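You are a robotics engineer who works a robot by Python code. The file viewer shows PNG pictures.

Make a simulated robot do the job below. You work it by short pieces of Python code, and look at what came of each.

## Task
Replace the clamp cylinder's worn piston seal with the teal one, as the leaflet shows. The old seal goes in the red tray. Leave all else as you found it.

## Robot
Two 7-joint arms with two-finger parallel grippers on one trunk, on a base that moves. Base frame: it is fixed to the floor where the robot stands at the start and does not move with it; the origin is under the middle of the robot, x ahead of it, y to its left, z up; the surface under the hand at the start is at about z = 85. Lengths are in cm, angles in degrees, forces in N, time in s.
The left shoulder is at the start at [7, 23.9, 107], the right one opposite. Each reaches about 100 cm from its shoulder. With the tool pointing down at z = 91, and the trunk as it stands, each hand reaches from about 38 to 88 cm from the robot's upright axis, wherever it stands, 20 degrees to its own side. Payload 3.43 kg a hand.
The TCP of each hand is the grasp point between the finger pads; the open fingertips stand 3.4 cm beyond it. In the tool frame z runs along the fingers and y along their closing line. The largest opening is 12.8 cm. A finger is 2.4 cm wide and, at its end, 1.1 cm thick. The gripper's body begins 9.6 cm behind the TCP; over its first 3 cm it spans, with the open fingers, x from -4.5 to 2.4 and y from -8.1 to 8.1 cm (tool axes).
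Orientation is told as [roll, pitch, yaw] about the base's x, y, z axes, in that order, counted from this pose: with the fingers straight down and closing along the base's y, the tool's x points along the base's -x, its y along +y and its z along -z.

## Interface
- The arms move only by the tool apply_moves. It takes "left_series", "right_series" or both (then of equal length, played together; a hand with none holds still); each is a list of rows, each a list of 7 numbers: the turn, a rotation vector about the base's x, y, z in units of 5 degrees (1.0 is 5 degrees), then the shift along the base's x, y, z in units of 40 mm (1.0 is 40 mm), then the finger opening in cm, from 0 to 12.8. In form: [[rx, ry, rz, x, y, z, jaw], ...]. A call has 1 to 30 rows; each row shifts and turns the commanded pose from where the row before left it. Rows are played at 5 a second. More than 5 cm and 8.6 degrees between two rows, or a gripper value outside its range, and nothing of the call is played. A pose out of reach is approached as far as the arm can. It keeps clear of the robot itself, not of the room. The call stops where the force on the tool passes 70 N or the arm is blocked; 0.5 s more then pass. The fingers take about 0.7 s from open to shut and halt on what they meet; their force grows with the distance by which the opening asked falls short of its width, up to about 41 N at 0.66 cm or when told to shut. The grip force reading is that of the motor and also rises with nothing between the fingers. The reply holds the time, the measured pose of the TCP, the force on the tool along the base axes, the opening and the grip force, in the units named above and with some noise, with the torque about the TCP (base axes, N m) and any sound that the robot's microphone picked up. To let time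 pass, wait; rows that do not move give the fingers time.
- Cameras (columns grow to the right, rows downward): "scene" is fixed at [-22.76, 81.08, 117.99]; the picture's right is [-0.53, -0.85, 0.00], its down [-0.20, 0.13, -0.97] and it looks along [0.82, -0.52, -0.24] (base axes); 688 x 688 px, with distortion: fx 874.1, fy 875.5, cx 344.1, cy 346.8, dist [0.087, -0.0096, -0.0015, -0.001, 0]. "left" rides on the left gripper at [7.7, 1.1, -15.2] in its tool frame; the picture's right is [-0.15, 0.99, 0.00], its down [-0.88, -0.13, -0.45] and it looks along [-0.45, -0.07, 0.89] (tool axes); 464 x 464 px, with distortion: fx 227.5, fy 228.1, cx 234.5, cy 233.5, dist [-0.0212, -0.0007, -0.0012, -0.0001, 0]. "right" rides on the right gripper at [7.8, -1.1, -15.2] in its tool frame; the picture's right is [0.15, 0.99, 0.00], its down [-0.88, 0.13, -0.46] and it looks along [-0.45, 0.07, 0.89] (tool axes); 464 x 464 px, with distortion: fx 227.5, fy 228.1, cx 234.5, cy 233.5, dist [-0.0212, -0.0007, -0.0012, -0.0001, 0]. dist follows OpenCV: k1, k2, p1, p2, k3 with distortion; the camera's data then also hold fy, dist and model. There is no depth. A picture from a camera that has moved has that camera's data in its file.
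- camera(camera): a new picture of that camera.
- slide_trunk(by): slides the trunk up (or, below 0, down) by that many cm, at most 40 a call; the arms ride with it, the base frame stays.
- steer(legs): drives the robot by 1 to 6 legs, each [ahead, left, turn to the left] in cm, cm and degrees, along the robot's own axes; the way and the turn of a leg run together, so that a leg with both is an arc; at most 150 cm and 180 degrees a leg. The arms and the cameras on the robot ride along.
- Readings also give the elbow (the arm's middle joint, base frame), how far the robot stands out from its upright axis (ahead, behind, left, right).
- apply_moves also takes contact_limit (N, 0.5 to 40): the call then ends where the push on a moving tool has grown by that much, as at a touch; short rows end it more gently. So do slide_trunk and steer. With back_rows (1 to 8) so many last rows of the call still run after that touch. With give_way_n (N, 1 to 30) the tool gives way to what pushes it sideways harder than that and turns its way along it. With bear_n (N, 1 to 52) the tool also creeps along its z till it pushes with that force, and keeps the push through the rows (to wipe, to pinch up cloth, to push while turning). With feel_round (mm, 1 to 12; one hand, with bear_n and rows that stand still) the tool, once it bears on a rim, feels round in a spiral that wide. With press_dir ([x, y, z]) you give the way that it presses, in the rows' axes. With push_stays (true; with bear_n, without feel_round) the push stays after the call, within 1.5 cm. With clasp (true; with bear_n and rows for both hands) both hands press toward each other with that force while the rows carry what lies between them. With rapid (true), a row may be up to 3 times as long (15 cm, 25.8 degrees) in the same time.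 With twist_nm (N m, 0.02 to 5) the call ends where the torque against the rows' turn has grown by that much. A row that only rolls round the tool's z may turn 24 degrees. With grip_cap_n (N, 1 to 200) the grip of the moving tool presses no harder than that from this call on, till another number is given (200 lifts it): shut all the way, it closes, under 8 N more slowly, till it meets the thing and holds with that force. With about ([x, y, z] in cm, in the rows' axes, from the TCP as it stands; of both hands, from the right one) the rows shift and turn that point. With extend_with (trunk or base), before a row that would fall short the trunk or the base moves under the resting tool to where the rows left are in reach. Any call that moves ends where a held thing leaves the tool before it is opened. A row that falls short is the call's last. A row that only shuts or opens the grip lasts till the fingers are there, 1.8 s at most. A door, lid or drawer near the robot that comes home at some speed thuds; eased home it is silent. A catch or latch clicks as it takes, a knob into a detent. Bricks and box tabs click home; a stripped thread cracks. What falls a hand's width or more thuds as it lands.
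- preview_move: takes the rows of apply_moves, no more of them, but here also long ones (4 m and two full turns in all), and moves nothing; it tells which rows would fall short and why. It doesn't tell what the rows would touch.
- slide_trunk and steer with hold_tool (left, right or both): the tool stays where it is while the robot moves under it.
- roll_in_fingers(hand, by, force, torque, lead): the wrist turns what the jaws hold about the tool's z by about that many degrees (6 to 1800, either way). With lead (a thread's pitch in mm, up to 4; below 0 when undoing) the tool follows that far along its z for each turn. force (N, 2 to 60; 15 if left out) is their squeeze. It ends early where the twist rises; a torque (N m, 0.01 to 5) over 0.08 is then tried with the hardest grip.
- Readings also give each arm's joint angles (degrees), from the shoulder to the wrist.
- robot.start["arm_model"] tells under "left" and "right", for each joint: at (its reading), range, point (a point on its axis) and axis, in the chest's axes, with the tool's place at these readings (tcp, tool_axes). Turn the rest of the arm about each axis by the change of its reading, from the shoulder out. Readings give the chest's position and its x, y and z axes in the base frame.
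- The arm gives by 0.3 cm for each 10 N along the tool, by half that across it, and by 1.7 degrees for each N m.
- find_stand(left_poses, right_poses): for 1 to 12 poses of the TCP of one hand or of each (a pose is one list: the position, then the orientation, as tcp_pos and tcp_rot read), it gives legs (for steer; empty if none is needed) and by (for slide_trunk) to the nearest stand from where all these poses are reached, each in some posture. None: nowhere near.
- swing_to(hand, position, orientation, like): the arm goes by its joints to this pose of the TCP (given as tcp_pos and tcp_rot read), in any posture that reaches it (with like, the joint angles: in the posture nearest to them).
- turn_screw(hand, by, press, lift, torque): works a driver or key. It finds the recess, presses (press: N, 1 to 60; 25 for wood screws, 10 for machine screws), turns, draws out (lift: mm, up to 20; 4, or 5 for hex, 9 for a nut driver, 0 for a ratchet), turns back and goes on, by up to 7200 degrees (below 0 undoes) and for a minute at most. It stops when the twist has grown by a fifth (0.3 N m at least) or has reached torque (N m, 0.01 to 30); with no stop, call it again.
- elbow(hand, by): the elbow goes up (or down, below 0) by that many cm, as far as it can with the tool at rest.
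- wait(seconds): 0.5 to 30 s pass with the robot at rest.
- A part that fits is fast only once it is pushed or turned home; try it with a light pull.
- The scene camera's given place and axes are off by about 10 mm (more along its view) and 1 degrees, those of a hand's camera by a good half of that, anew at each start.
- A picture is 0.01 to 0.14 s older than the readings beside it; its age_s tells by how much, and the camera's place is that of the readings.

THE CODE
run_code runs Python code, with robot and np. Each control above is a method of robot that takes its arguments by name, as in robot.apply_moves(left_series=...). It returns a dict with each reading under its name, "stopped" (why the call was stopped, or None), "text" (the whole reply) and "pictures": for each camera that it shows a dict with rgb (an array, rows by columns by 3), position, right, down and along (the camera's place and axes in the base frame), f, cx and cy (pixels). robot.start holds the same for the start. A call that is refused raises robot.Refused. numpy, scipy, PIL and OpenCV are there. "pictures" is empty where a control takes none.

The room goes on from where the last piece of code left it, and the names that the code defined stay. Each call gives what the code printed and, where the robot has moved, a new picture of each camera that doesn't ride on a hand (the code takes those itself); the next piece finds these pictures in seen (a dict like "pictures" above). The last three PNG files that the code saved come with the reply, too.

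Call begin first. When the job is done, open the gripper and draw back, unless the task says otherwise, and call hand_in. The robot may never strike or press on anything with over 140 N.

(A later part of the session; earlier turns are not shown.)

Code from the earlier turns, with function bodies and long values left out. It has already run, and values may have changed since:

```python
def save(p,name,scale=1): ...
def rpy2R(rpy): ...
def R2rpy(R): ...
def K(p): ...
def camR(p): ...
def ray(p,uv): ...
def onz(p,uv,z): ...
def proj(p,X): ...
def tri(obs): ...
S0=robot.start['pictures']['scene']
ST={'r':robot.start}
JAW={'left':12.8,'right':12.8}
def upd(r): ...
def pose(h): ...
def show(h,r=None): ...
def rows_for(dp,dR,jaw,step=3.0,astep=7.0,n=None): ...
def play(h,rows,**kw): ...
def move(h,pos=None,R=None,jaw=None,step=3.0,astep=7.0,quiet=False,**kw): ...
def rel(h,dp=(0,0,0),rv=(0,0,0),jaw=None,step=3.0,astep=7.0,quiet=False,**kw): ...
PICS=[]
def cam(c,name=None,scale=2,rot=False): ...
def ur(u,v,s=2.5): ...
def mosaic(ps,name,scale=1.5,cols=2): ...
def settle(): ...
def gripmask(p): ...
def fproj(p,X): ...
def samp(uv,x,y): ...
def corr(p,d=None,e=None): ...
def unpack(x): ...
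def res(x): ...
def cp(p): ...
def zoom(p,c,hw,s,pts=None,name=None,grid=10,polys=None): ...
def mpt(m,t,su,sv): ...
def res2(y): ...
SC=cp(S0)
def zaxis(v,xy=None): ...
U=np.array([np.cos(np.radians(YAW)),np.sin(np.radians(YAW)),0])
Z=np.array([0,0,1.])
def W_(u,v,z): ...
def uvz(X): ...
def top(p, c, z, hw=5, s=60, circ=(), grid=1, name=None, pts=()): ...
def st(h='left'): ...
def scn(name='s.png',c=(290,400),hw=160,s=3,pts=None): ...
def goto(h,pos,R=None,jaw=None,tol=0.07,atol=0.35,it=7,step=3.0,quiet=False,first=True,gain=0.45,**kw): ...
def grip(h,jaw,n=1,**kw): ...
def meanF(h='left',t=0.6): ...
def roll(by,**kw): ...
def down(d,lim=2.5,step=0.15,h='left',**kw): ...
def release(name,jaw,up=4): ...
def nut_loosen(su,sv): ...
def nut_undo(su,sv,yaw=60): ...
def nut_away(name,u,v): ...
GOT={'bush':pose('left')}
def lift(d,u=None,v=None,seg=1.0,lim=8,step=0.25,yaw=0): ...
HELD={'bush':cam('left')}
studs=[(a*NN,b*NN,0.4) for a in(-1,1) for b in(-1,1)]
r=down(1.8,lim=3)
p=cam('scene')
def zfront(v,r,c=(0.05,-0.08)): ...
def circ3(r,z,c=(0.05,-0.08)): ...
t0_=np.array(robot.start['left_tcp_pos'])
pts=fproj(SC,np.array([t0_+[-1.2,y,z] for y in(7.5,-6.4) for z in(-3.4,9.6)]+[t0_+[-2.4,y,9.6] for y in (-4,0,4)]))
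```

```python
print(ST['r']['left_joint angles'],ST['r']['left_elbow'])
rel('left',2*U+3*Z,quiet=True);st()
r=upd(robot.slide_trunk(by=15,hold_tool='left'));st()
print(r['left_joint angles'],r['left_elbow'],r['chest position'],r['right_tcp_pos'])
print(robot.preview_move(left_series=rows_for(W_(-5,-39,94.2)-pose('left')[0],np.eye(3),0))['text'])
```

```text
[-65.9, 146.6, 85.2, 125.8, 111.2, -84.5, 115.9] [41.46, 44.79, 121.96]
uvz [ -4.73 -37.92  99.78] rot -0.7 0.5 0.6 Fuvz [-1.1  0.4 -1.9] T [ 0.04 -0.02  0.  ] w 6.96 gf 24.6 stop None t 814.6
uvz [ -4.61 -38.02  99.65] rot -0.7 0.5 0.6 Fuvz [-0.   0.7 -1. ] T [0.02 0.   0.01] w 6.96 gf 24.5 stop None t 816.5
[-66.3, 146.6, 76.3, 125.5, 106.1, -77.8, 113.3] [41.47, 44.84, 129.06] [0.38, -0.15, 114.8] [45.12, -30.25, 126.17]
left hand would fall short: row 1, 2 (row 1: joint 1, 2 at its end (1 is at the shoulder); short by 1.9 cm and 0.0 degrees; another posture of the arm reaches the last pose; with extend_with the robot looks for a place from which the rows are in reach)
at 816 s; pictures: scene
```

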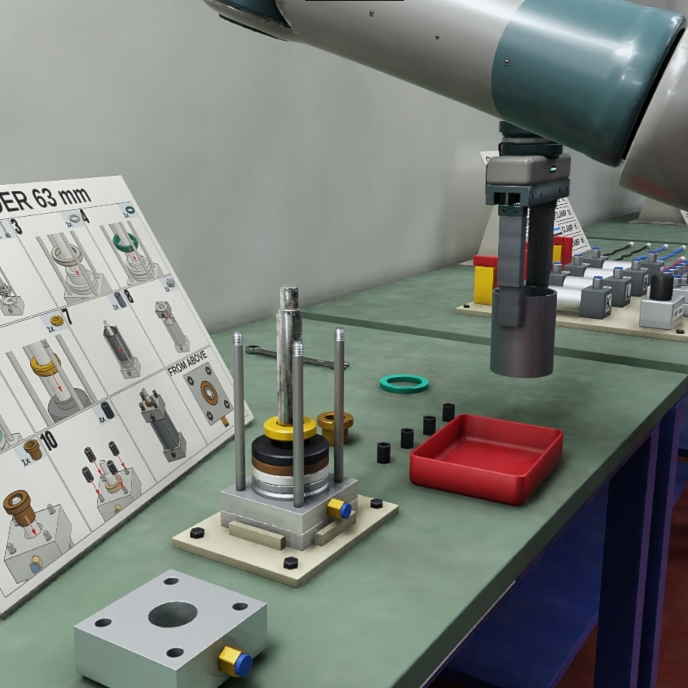

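```python
for uv_ in [(2,-41),(0,-41),(4,-41),(10,-29),(9,-28)]:
    print(uv_,robot.preview_move(left_series=rows_for(W_(*uv_,99.7)-pose('left')[0],np.eye(3),0)+rows_for(-5.6*Z,np.eye(3),0))['text'])
```

```text
(2, -41) left hand would fall short: row 2, 3, 4, 5 (row 2: joint 1, 2 at its end (1 is at the shoulder); short by 2.5 cm and 0.0 degrees; another posture of the arm reaches the last pose; with extend_with the robot looks for a place from which the rows are in reach)
(0, -41) left hand would fall short: row 1, 2, 3, 4 (row 1: joint 1, 2 at its end (1 is at the shoulder); short by 1.9 cm and 0.0 degrees; another posture of the arm reaches the last pose; with extend_with the robot looks for a place from which the rows are in reach)
(4, -41) left hand would fall short: row 2, 3, 4, 5, 6 (row 2: joint 1, 2 at its end (1 is at the shoulder); short by 1.2 cm and 0.0 degrees; another posture of the arm reaches the last pose; with extend_with the robot looks for a place from which the rows are in reach)
(10, -29) every row is in reach
(9, -28) every row is in reach
at 816 s; pictures: scene
```

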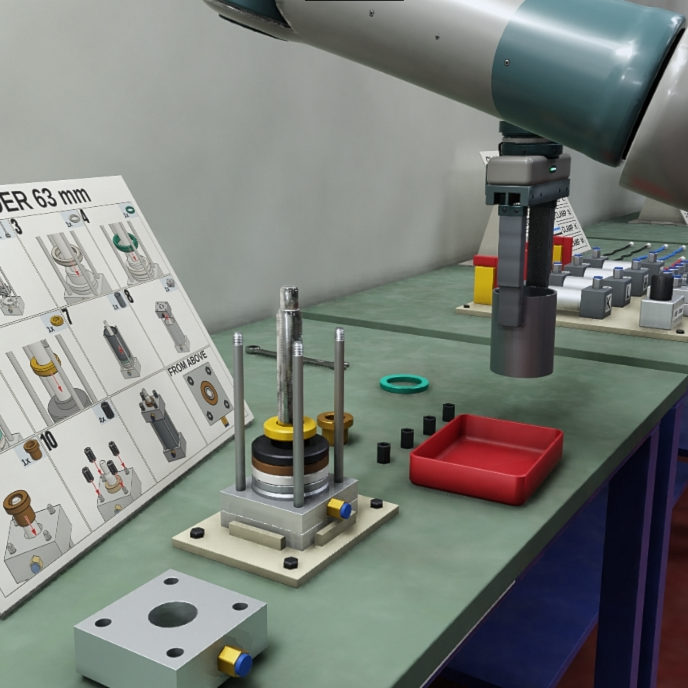

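```python
goto('left',W_(11,-29,100),0,it=0)
goto('left',W_(11,-29,95.5),0)
r=down(1.8,lim=3)
if r['stopped']: release('barrel',8.6,up=8)
print(ST['r']['left_joint angles'],ST['r']['left_elbow'])
p=cam('left',name='a.png',rot=True)
```

```text
it 0 uvz [ 10.94 -28.81 100.08] rot -0.1 0.0 -0.0 Fuvz [-0.2 -0.5 -1.3] T [-0.01 -0.03  0.01] w 6.96 gf 23.9 stop None t 818.4
it 3 uvz [ 11.04 -29.    95.49] rot 0.0 0.0 -0.0 Fuvz [ 0.1 -0.5 -1.8] T [0.01 0.   0.01] w 6.96 gf 24.3 stop None t 821.7
left pos [56.77, 25.92, 94.23] rot [0.1, -0.2, 24.4] F [0.3, -0.5, -1.5] T [0.0, -0.01, 0.01] w 6.96 gf 24.1 stop stopped in row 11 (left hand): the force on the tool changed by as much as was asked; the commanded pose now lies on the row's line, as far along as the tool got t 824.4
barrel [ 10.9  -29.14  94.23]
[-52.3, 138.0, 53.7, 108.4, 113.4, -74.1, 78.8] [34.74, 50.46, 134.19]
at 828 s; pictures: scene, a.png
```

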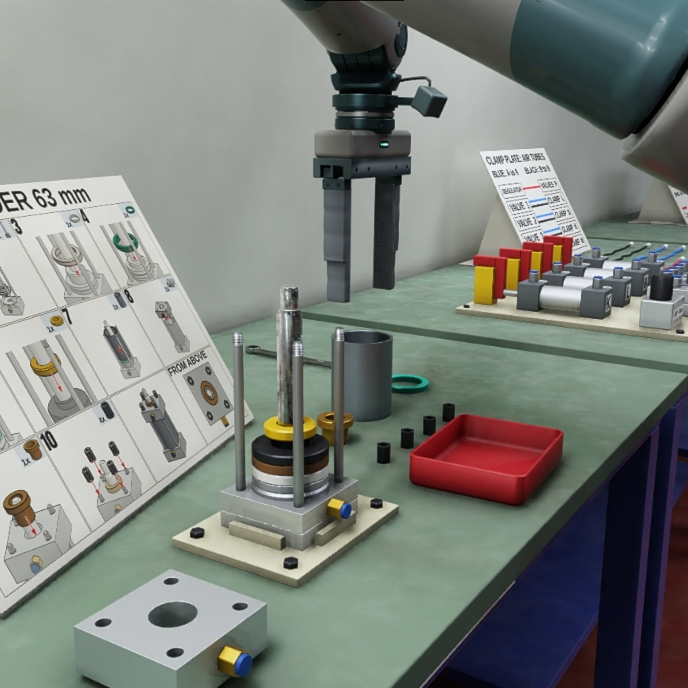

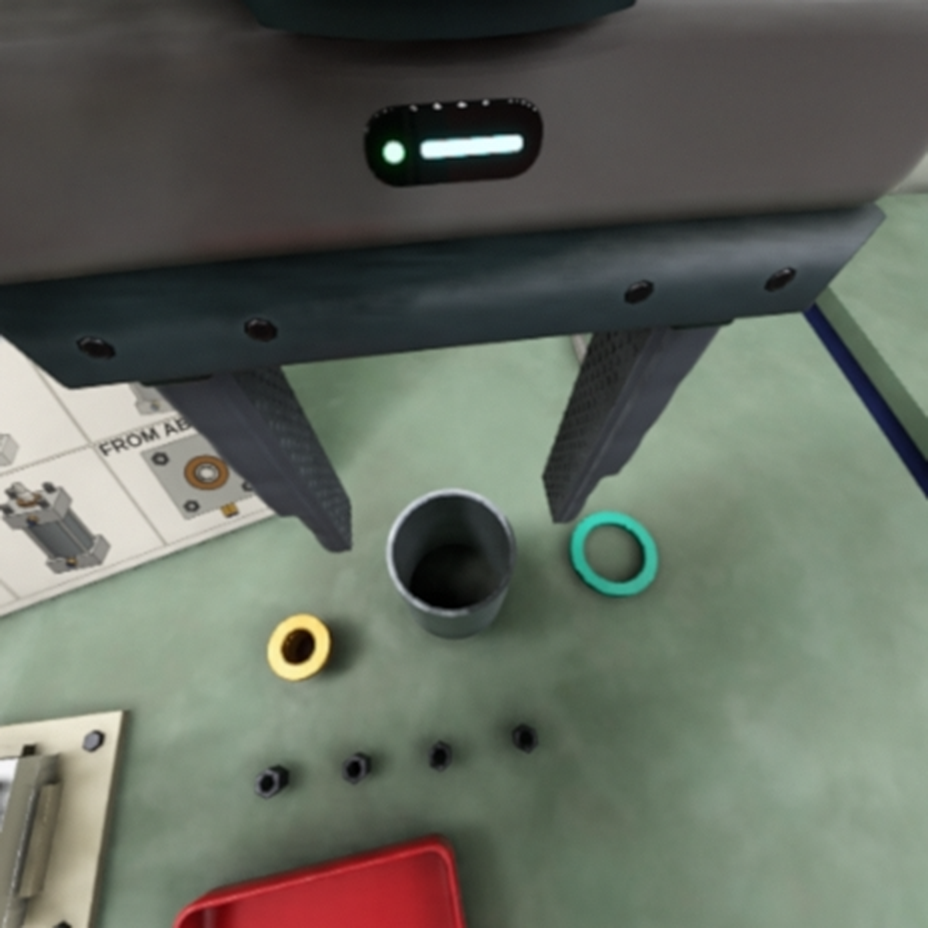

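```python
goto('left',W_(11,-29,112),0,it=0,quiet=True)
goto('left',W_(7.7,-1.1,111),0,jaw=12.8,it=0,quiet=True); settle()
PT3=cam('left')
mosaic([top(PT3,(0,0),92.5,5,70,[(0,0,3.1)]),top(PT3,(0,0),94.1,5,70,[(0,0,2.1)]),top(PT3,(0,0),101.8,5,70,studs),top(PT3,(0,0),105.04,5,70,[(0,0,0.7)])],'a.png',1)
goto('left',W_(0.05,-0.1,111),0,jaw=5.6,it=0,quiet=True)
goto('left',W_(0.05,-0.1,106),0,quiet=True)
goto('left',W_(0.05,-0.1,96.75),0,contact_limit=5)
scn('b.png',(290,400),130,4);
```

```text
it 6 uvz [ 0.11 -0.11 96.76] rot -0.2 0.0 0.1 Fuvz [0.6 0.3 0.4] T [ 0.02 -0.01 -0.04] w 5.61 gf 0.0 stop None t 843.4
at 843 s; pictures: scene, a.png, b.png
```

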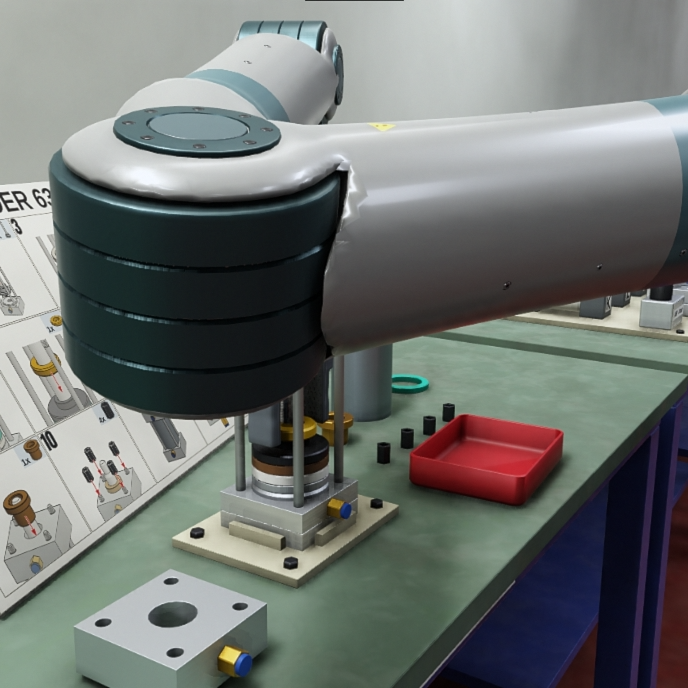

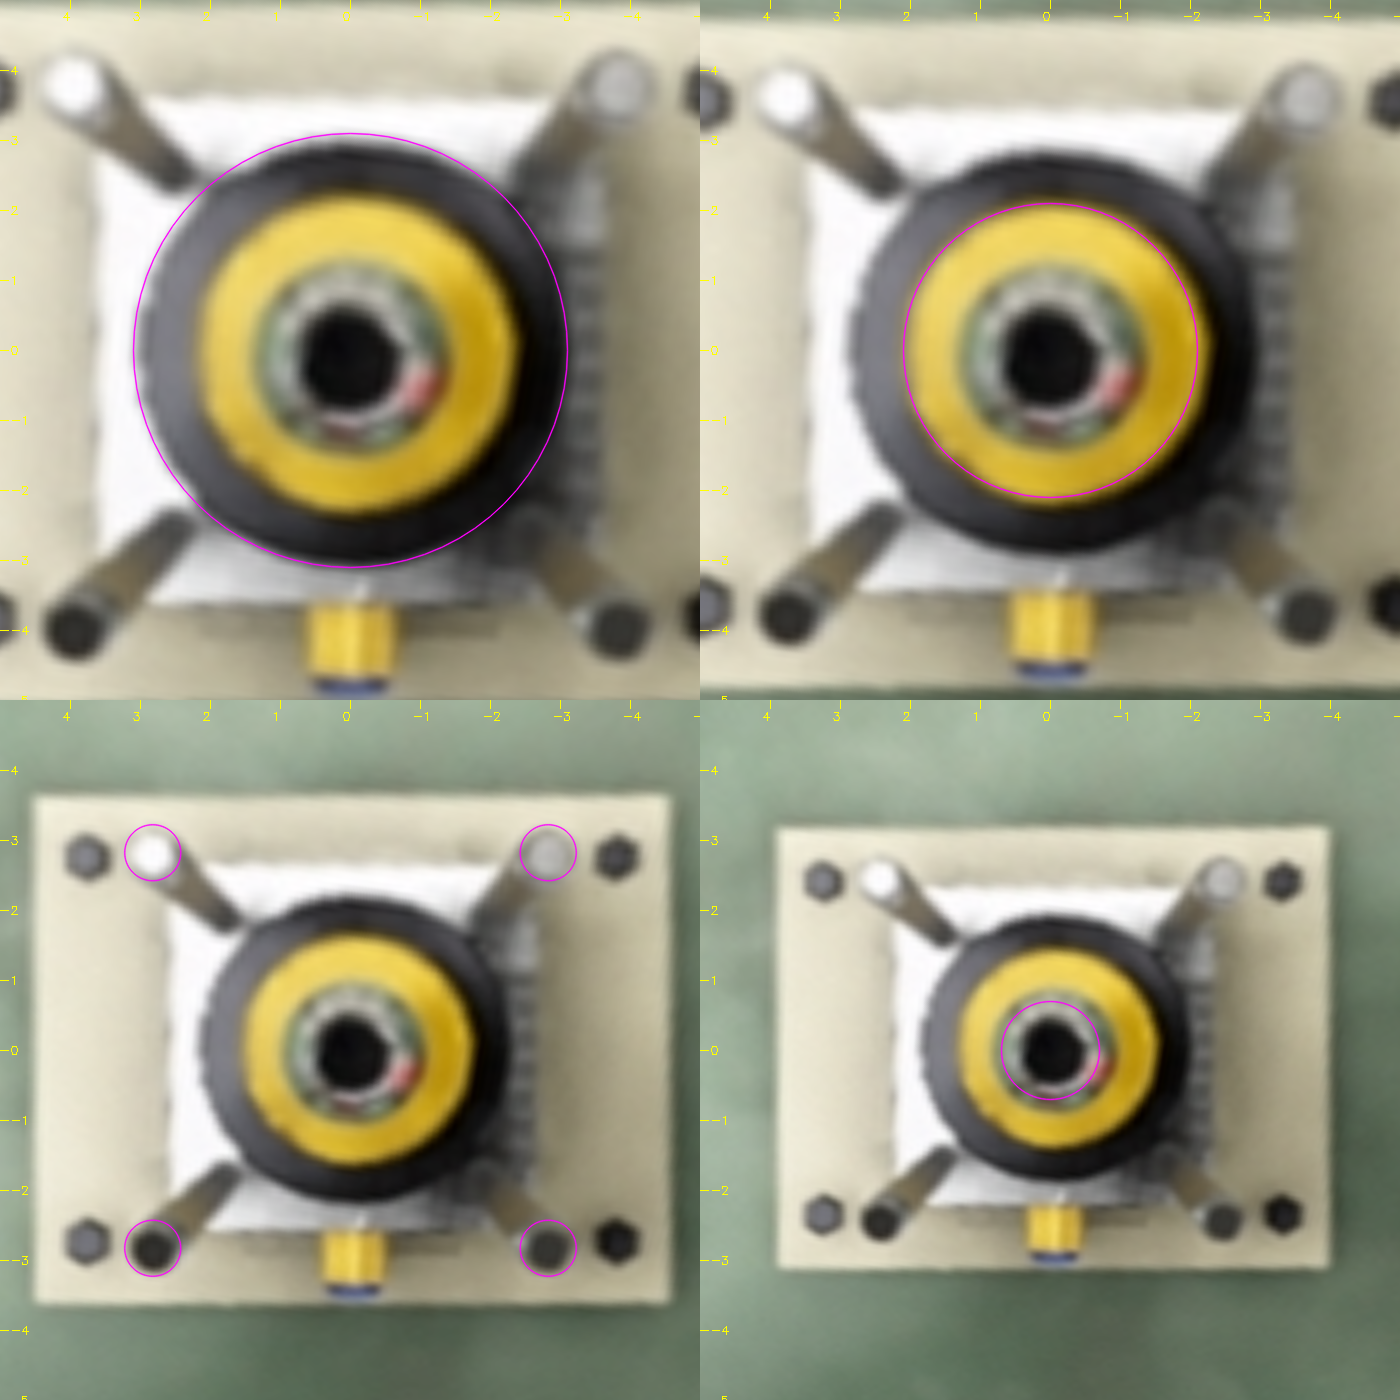

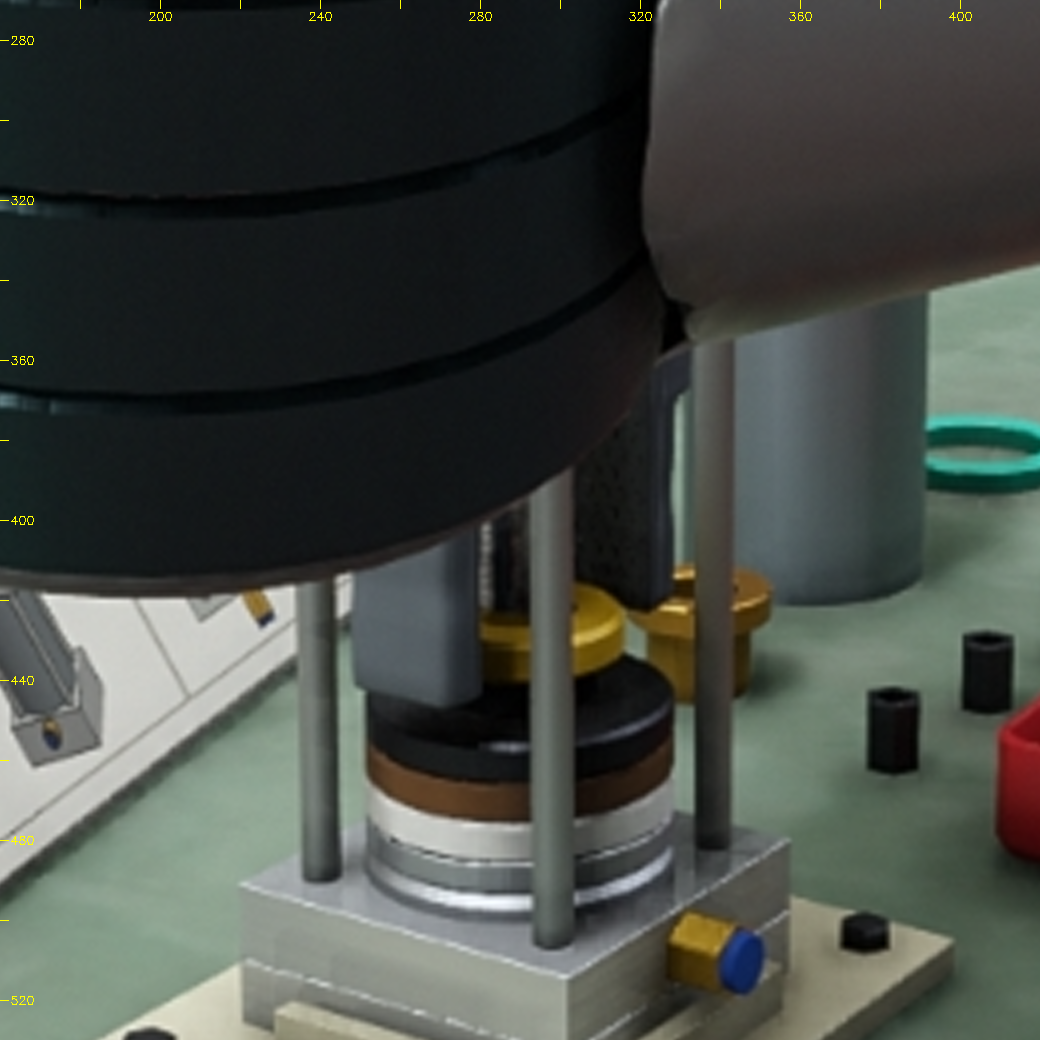

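```python
def elb(z=128):
    e=ST['r']['left_elbow'][2]
    if e<z-1:
        r=upd(robot.elbow(hand='left',by=float(z-e))); print('elbow',r['left_elbow'],r['left_joint angles'])
elb()
goto('left',W_(0,-0.08,96.95),0,contact_limit=5)
grip('left',0,3,grip_cap_n=15); print(meanF())
GOT['bumper']=pose('left'); HELD['bumper_on']=cam('left')
r=lift(2,0,-0.05,seg=1,lim=5)
scn('a.png',(290,400),130,4)
if not r['stopped']: r=lift(11.5,0,-0.05,seg=1.5,lim=4)
scn('b.png',(290,380),150,3.5);
```

```text
elbow [7.49, 66.92, 113.5] [-45.6, 84.9, 58.3, 134.3, 96.2, -101.3, 65.5]
it 6 uvz [-0.   -0.1  96.94] rot 0.2 -0.2 -0.0 Fuvz [-0.3 -0.5  0.5] T [ 0.   -0.02 -0.04] w 5.61 gf 0.1 stop None t 848.6
uvz [ 0.04 -0.12 96.95] rot 0.1 0.2 0.1 Fuvz [-0.4  0.6 -0.2] T [-0.    0.02 -0.01] w 4.13 gf 12.1 stop None t 850.5
[0.11 0.12 0.36]
uvz [-0.07  0.09 97.79] rot 0.1 0.2 0.1 Fuvz [ 0.3 -0.8  0.1] T [ 0.01 -0.    0.02] w 4.13 gf 12.4 stop None t 852.6
uvz [ 0.06 -0.04 98.88] rot 0.1 0.2 0.1 Fuvz [ 0.5 -0.4 -0.7] T [ 0.    0.01 -0.02] w 4.13 gf 11.9 stop None t 854.2
uvz [  0.18  -0.13 100.28] rot 0.1 0.3 0.1 Fuvz [-2.5  1.5 -0.3] T [0.04 0.02 0.03] w 4.13 gf 12.2 stop None t 856.2
uvz [ -0.08   0.02 101.79] rot 0.1 0.2 0.1 Fuvz [-0.4 -0.1  0.3] T [0. 0. 0.] w 4.13 gf 12.3 stop None t 858.1
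uvz [  0.17  -0.11 103.15] rot 0.1 0.2 0.1 Fuvz [-0.8  0.2 -0.4] T [ 0.01 -0.   -0.01] w 4.13 gf 12.3 stop None t 860.0
uvz [  0.04  -0.06 104.76] rot 0.1 0.1 0.1 Fuvz [ 0.6 -0.5  0.7] T [ 0.04 -0.03  0.02] w 4.13 gf 12.8 stop None t 862.5
uvz [ -0.     0.   106.13] rot 0.1 0.2 0.1 Fuvz [ 0.3 -0.  -0.4] T [ 0.02 -0.05  0.01] w 4.13 gf 12.2 stop None t 864.2
uvz [  0.01  -0.27 107.74] rot 0.1 0.2 0.1 Fuvz [-1.  -0.7 -0.9] T [ 0.01 -0.03 -0.01] w 4.13 gf 12.4 stop None t 866.1
uvz [ -0.15  -0.02 109.23] rot 0.1 0.2 0.1 Fuvz [ 0.5 -1.  -0.3] T [-0.02 -0.01  0.  ] w 4.13 gf 11.9 stop None t 868.0
uvz [  0.08  -0.05 110.36] rot 0.1 0.2 0.1 Fuvz [-0.4 -0.5 -0.3] T [-0.01 -0.03 -0.02] w 4.13 gf 13.1 stop None t 869.4
at 869 s; pictures: scene, a.png, b.png
```

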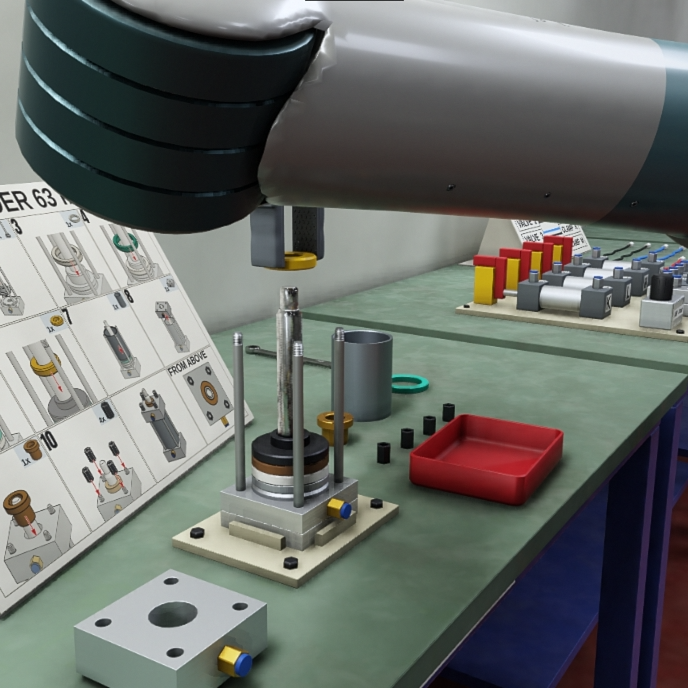

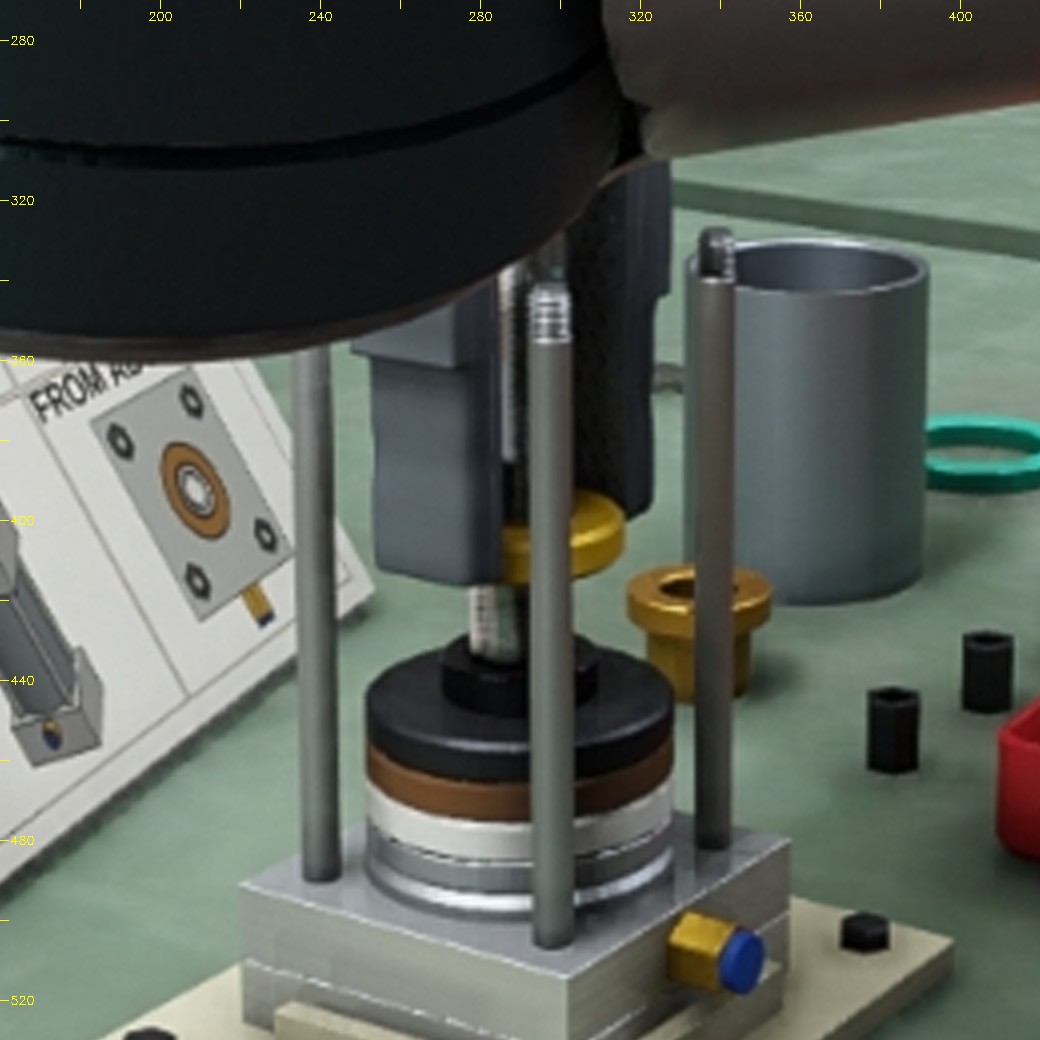

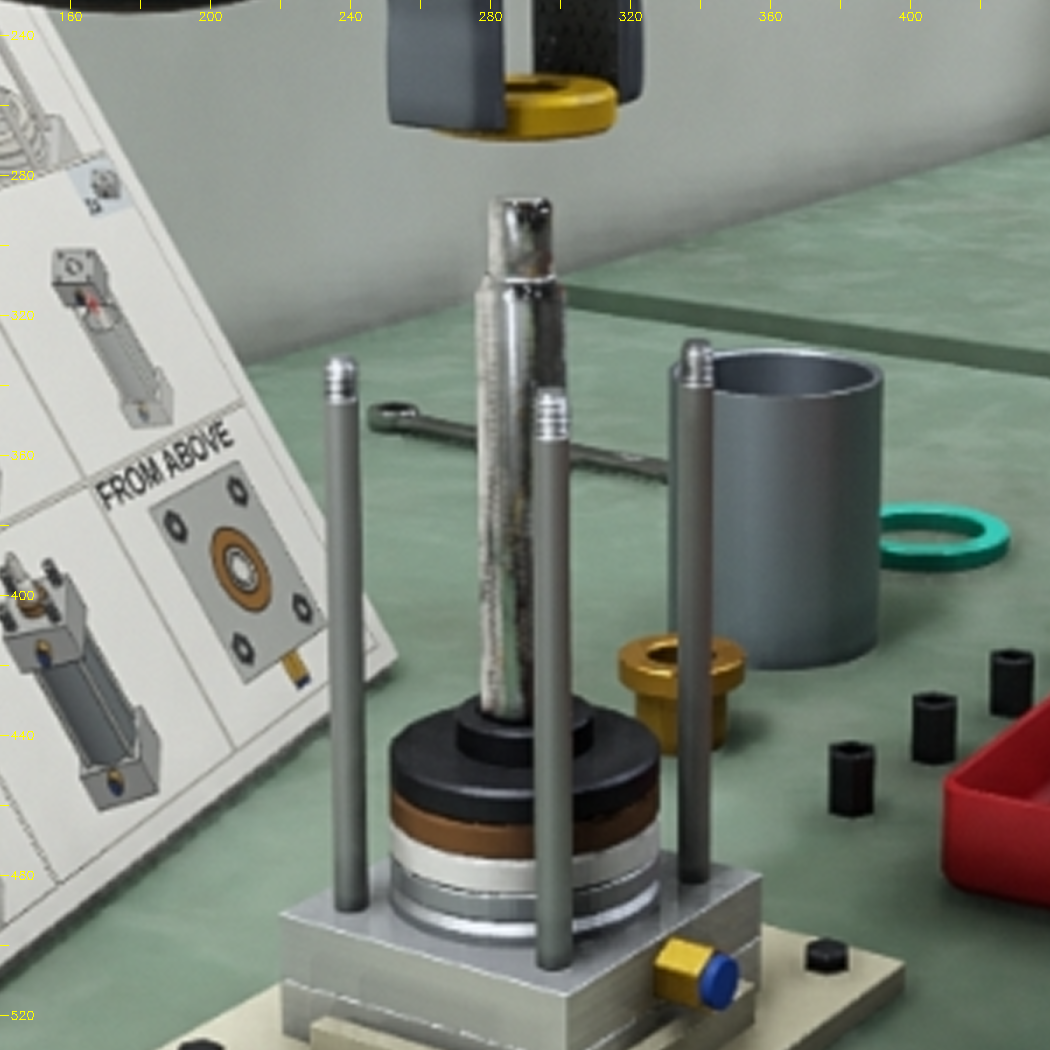

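```python
HELD['bumper']=cam('left')
def prev(path,R=None,h='left'):
    p,Rc=pose(h); rows=[]
    for i,X in enumerate(path):
        dR=np.eye(3) if (R is None or i) else R@Rc.T
        rows+=rows_for(X-p,dR,JAW[h],step=4.9); p=X
    t=robot.preview_move(**{h+'_series':[[float(x) for x in r] for r in rows[:30]]})['text']; print(t); return t.startswith('every')
print(ST['r']['left_joint angles'])
if prev([W_(2,29,111),W_(2,29,88.5)]):
    goto('left',W_(2,29,111),0,it=0);print(ST['r']['left_elbow'],ST['r']['left_joint angles'])
    goto('left',W_(2,29,100),0,it=0);print(ST['r']['left_elbow'],ST['r']['left_joint angles'])
    goto('left',W_(2,29,89.8),0);print(ST['r']['left_elbow'],ST['r']['left_joint angles'])
    r=down(1.8,lim=2.5)
    if r['stopped']: release('bumper',5.6,up=6)
    p=cam('left',name='a.png',rot=True)
```

```text
[-32.5, 92.7, 65.9, 126.9, 113.4, -114.6, 68.9]
every row is in reach
it 0 uvz [  1.85  29.23 110.91] rot -0.3 -0.2 0.1 Fuvz [-0.5 -0.6  0.2] T [-0.01  0.04  0.01] w 4.13 gf 12.2 stop None t 874.9
[-6.73, 61.36, 131.08] [47.8, 122.0, -46.3, 94.3, 111.6, -94.0, 6.0]
it 0 uvz [ 2.07 28.68 99.84] rot 0.2 0.3 -0.1 Fuvz [ 0.2 -0.8 -0.2] T [0.   0.03 0.  ] w 4.13 gf 12.1 stop None t 876.2
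[-6.56, 62.37, 128.45] [51.3, 119.8, -61.9, 100.6, 106.6, -80.6, 8.7]
it 7 uvz [ 1.95 28.88 89.88] rot 0.0 0.0 -0.0 Fuvz [ 0.2 -0.1 -0.5] T [-0.   -0.03 -0.01] w 4.13 gf 12.4 stop None t 881.5
[-4.94, 63.73, 126.08] [51.5, 116.3, -75.3, 101.8, 102.5, -66.8, 9.7]
left pos [24.49, 75.08, 88.64] rot [0.0, 0.0, 24.6] F [-0.6, 0.6, 1.7] T [-0.04, 0.06, -0.02] w 4.13 gf 12.2 stop stopped in row 11 (left hand): the force on the tool changed by as much as was asked; the commanded pose now lies on the row's line, as far along as the tool got t 884.2
bumper [ 2.06 29.   88.64]
at 887 s; pictures: scene, a.png
```

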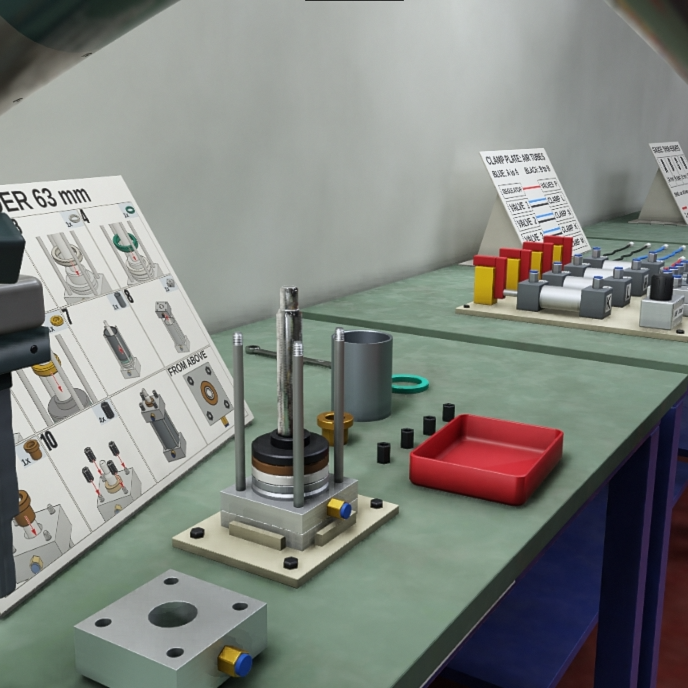

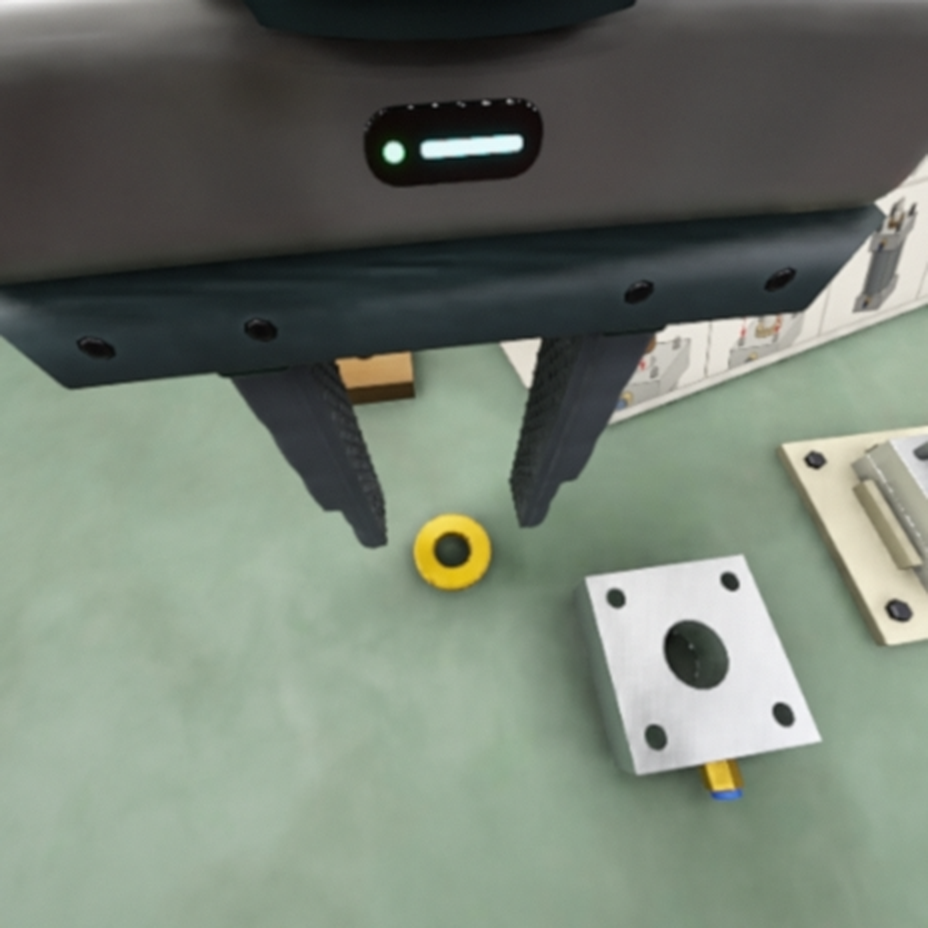

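```python
goto('left',W_(2,29,111),0,it=0,quiet=True)
goto('left',W_(0,-0.05,111),0,jaw=4.6,it=0,quiet=True)
goto('left',W_(0,-0.05,105),0,quiet=True)
goto('left',W_(0,-0.05,97.5),0,quiet=True,it=2,contact_limit=5)
elb(125)
goto('left',W_(0,-0.05,96.08),0,contact_limit=4)
grip('left',0,3,grip_cap_n=20); print(meanF())
GOT['disc']=pose('left'); HELD['disc_on']=cam('left')
r=lift(2,0,-0.05,seg=0.67,lim=5)
scn('a.png',(290,430),100,5);
```

```text
it 7 uvz [-0.03 -0.06 96.01] rot -0.2 0.0 0.2 Fuvz [-0.1  0.6  0.5] T [ 0.04 -0.01  0.02] w 4.56 gf 0.1 stop None t 906.6
uvz [-0.05 -0.05 96.04] rot -0.2 0.3 0.2 Fuvz [-1.3  0.7  0. ] T [-0.01  0.02 -0.01] w 3.12 gf 18.6 stop None t 908.0
[-1.02  1.81  0.39]
left pos [34.77, 47.9, 96.05] rot [-0.3, 0.3, 24.8] F [-0.3, 0.0, -4.6] T [-0.01, -0.04, 0.01] w 3.12 gf 18.2 stop stopped in row 3 (left hand): the force on the tool changed by as much as was asked; the commanded pose now lies on the row's line, as far along as the tool got t 910.0
uvz [ 0.07  0.01 96.05] rot -0.3 0.3 0.2 Fuvz [-0.3  0.1 -4.6] T [-0.03 -0.03  0.01] w 3.12 gf 18.2 stop stopped in row 3 (left hand): the force on the tool changed by as much as was asked; the commanded pose now lies on the row's line, as far along as the tool got t 910.0
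at 910 s; pictures: scene, a.png
```

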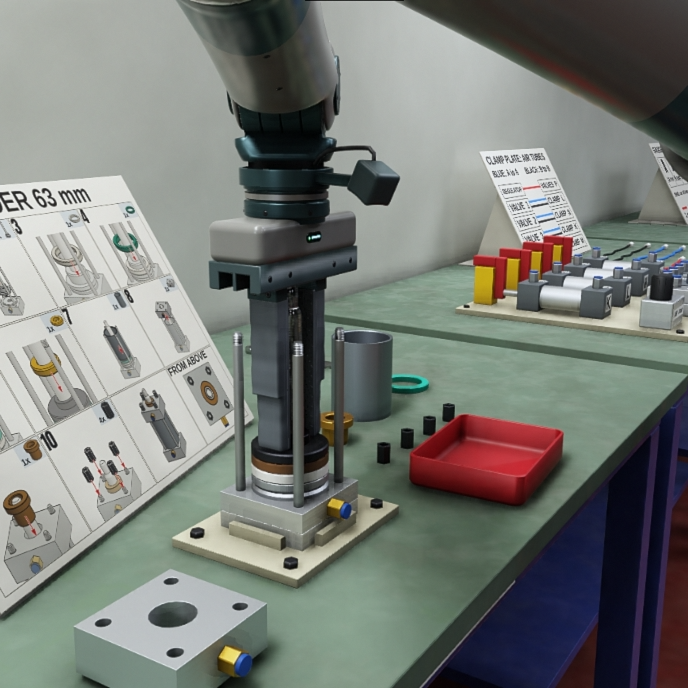

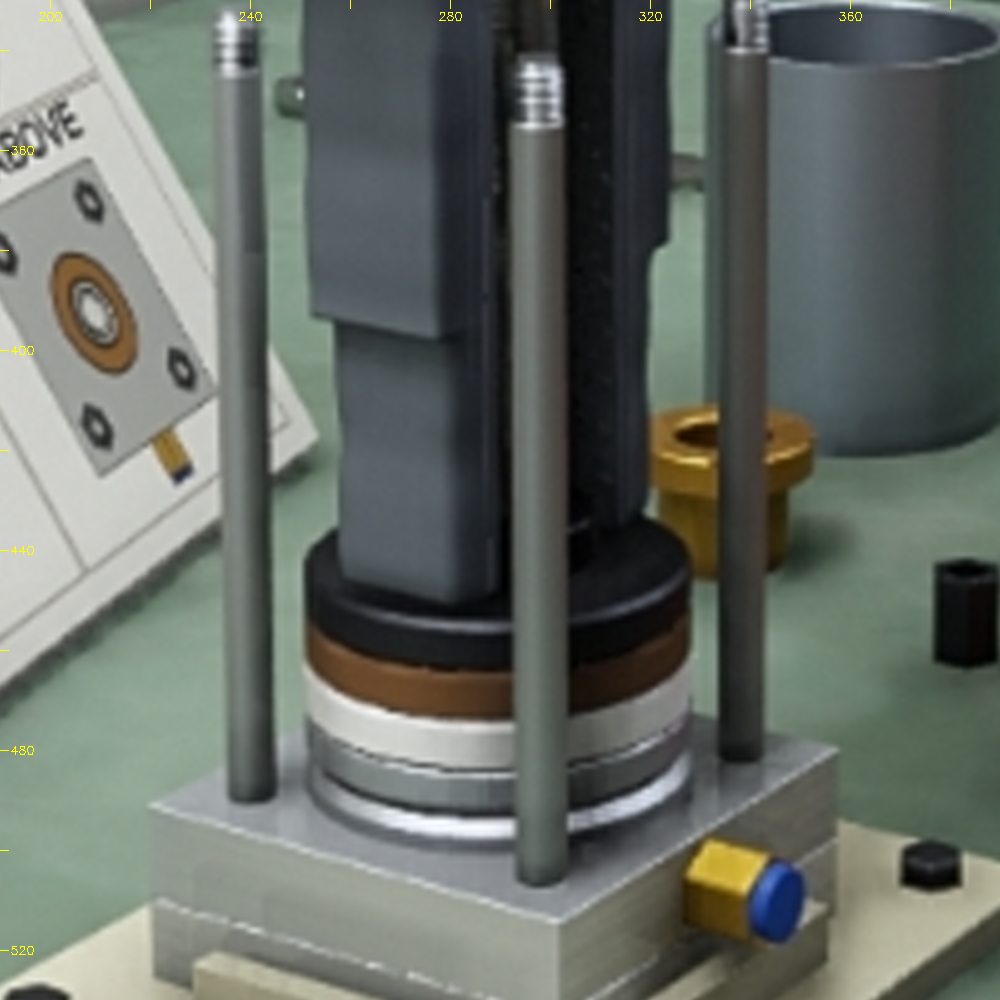

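```python
for i in range(4):
    r=rel('left',(0,0,0.12),quiet=True); print(meanF(),uvz(pose('left')[0]))
    if meanF()[2]<-12 or pose('left')[0][2]>96.35: break
scn('a.png',(290,460),60,8);
```

```text
[ 0.09  0.17 -5.07] [ 0.07 -0.02 96.2 ]
[ 0.1   0.58 -4.98] [ 0.01 -0.08 96.39]
at 913 s; pictures: scene, a.png
```

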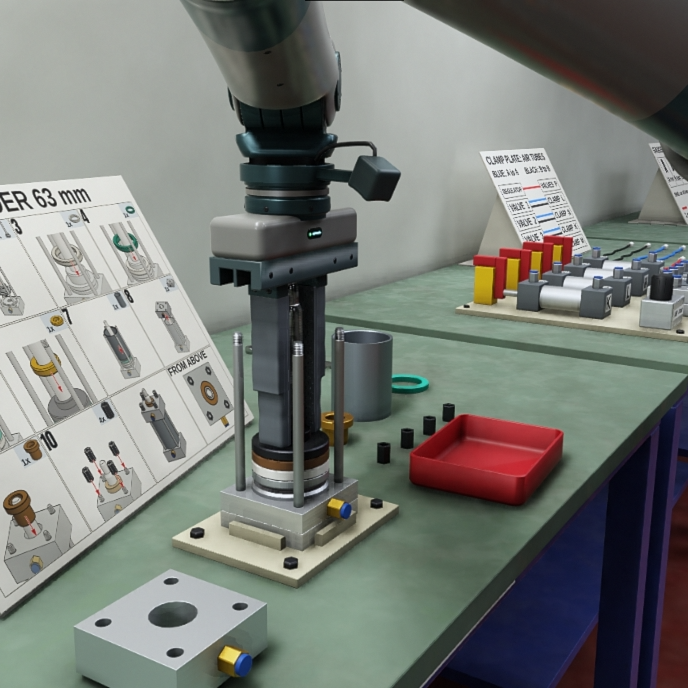

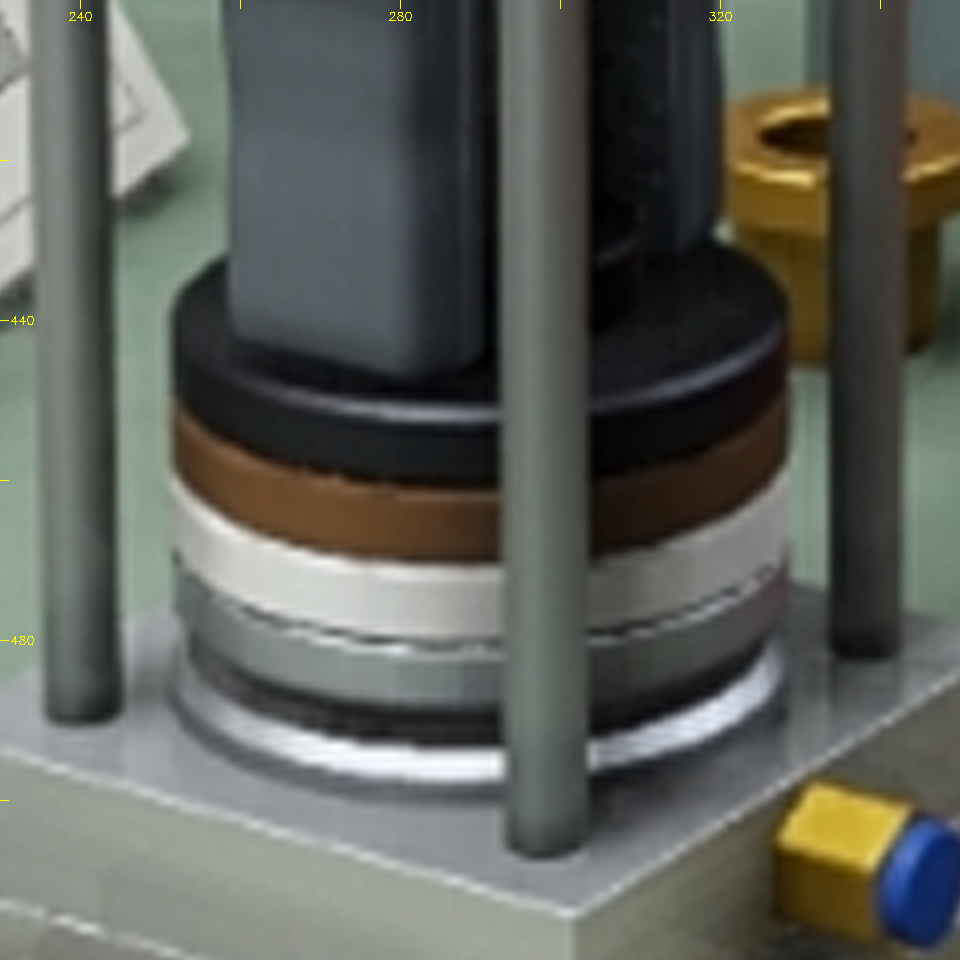

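```python
r=rel('left',(0,0,-0.5),step=0.1,quiet=True,contact_limit=6); print(meanF())
a=zoom(PICS[1],(463.5-635/3,463.5-1190/3),50,9,grid=0)[::-1,::-1]
b=zoom(PICS[2],(463.5-590/3,463.5-890/3),50,9,grid=0)[::-1,::-1]
mosaic([np.ascontiguousarray(a),np.ascontiguousarray(b)],'a.png',1)
zoom(S0,(85,255),80,7,name='b.png',grid=0)
zoom(HELD['disc_on'],(238,215),60,7,name='c.png');
```

```text
[-0.02 -0.16 -2.99]
at 915 s; pictures: scene, a.png, b.png, c.png
```

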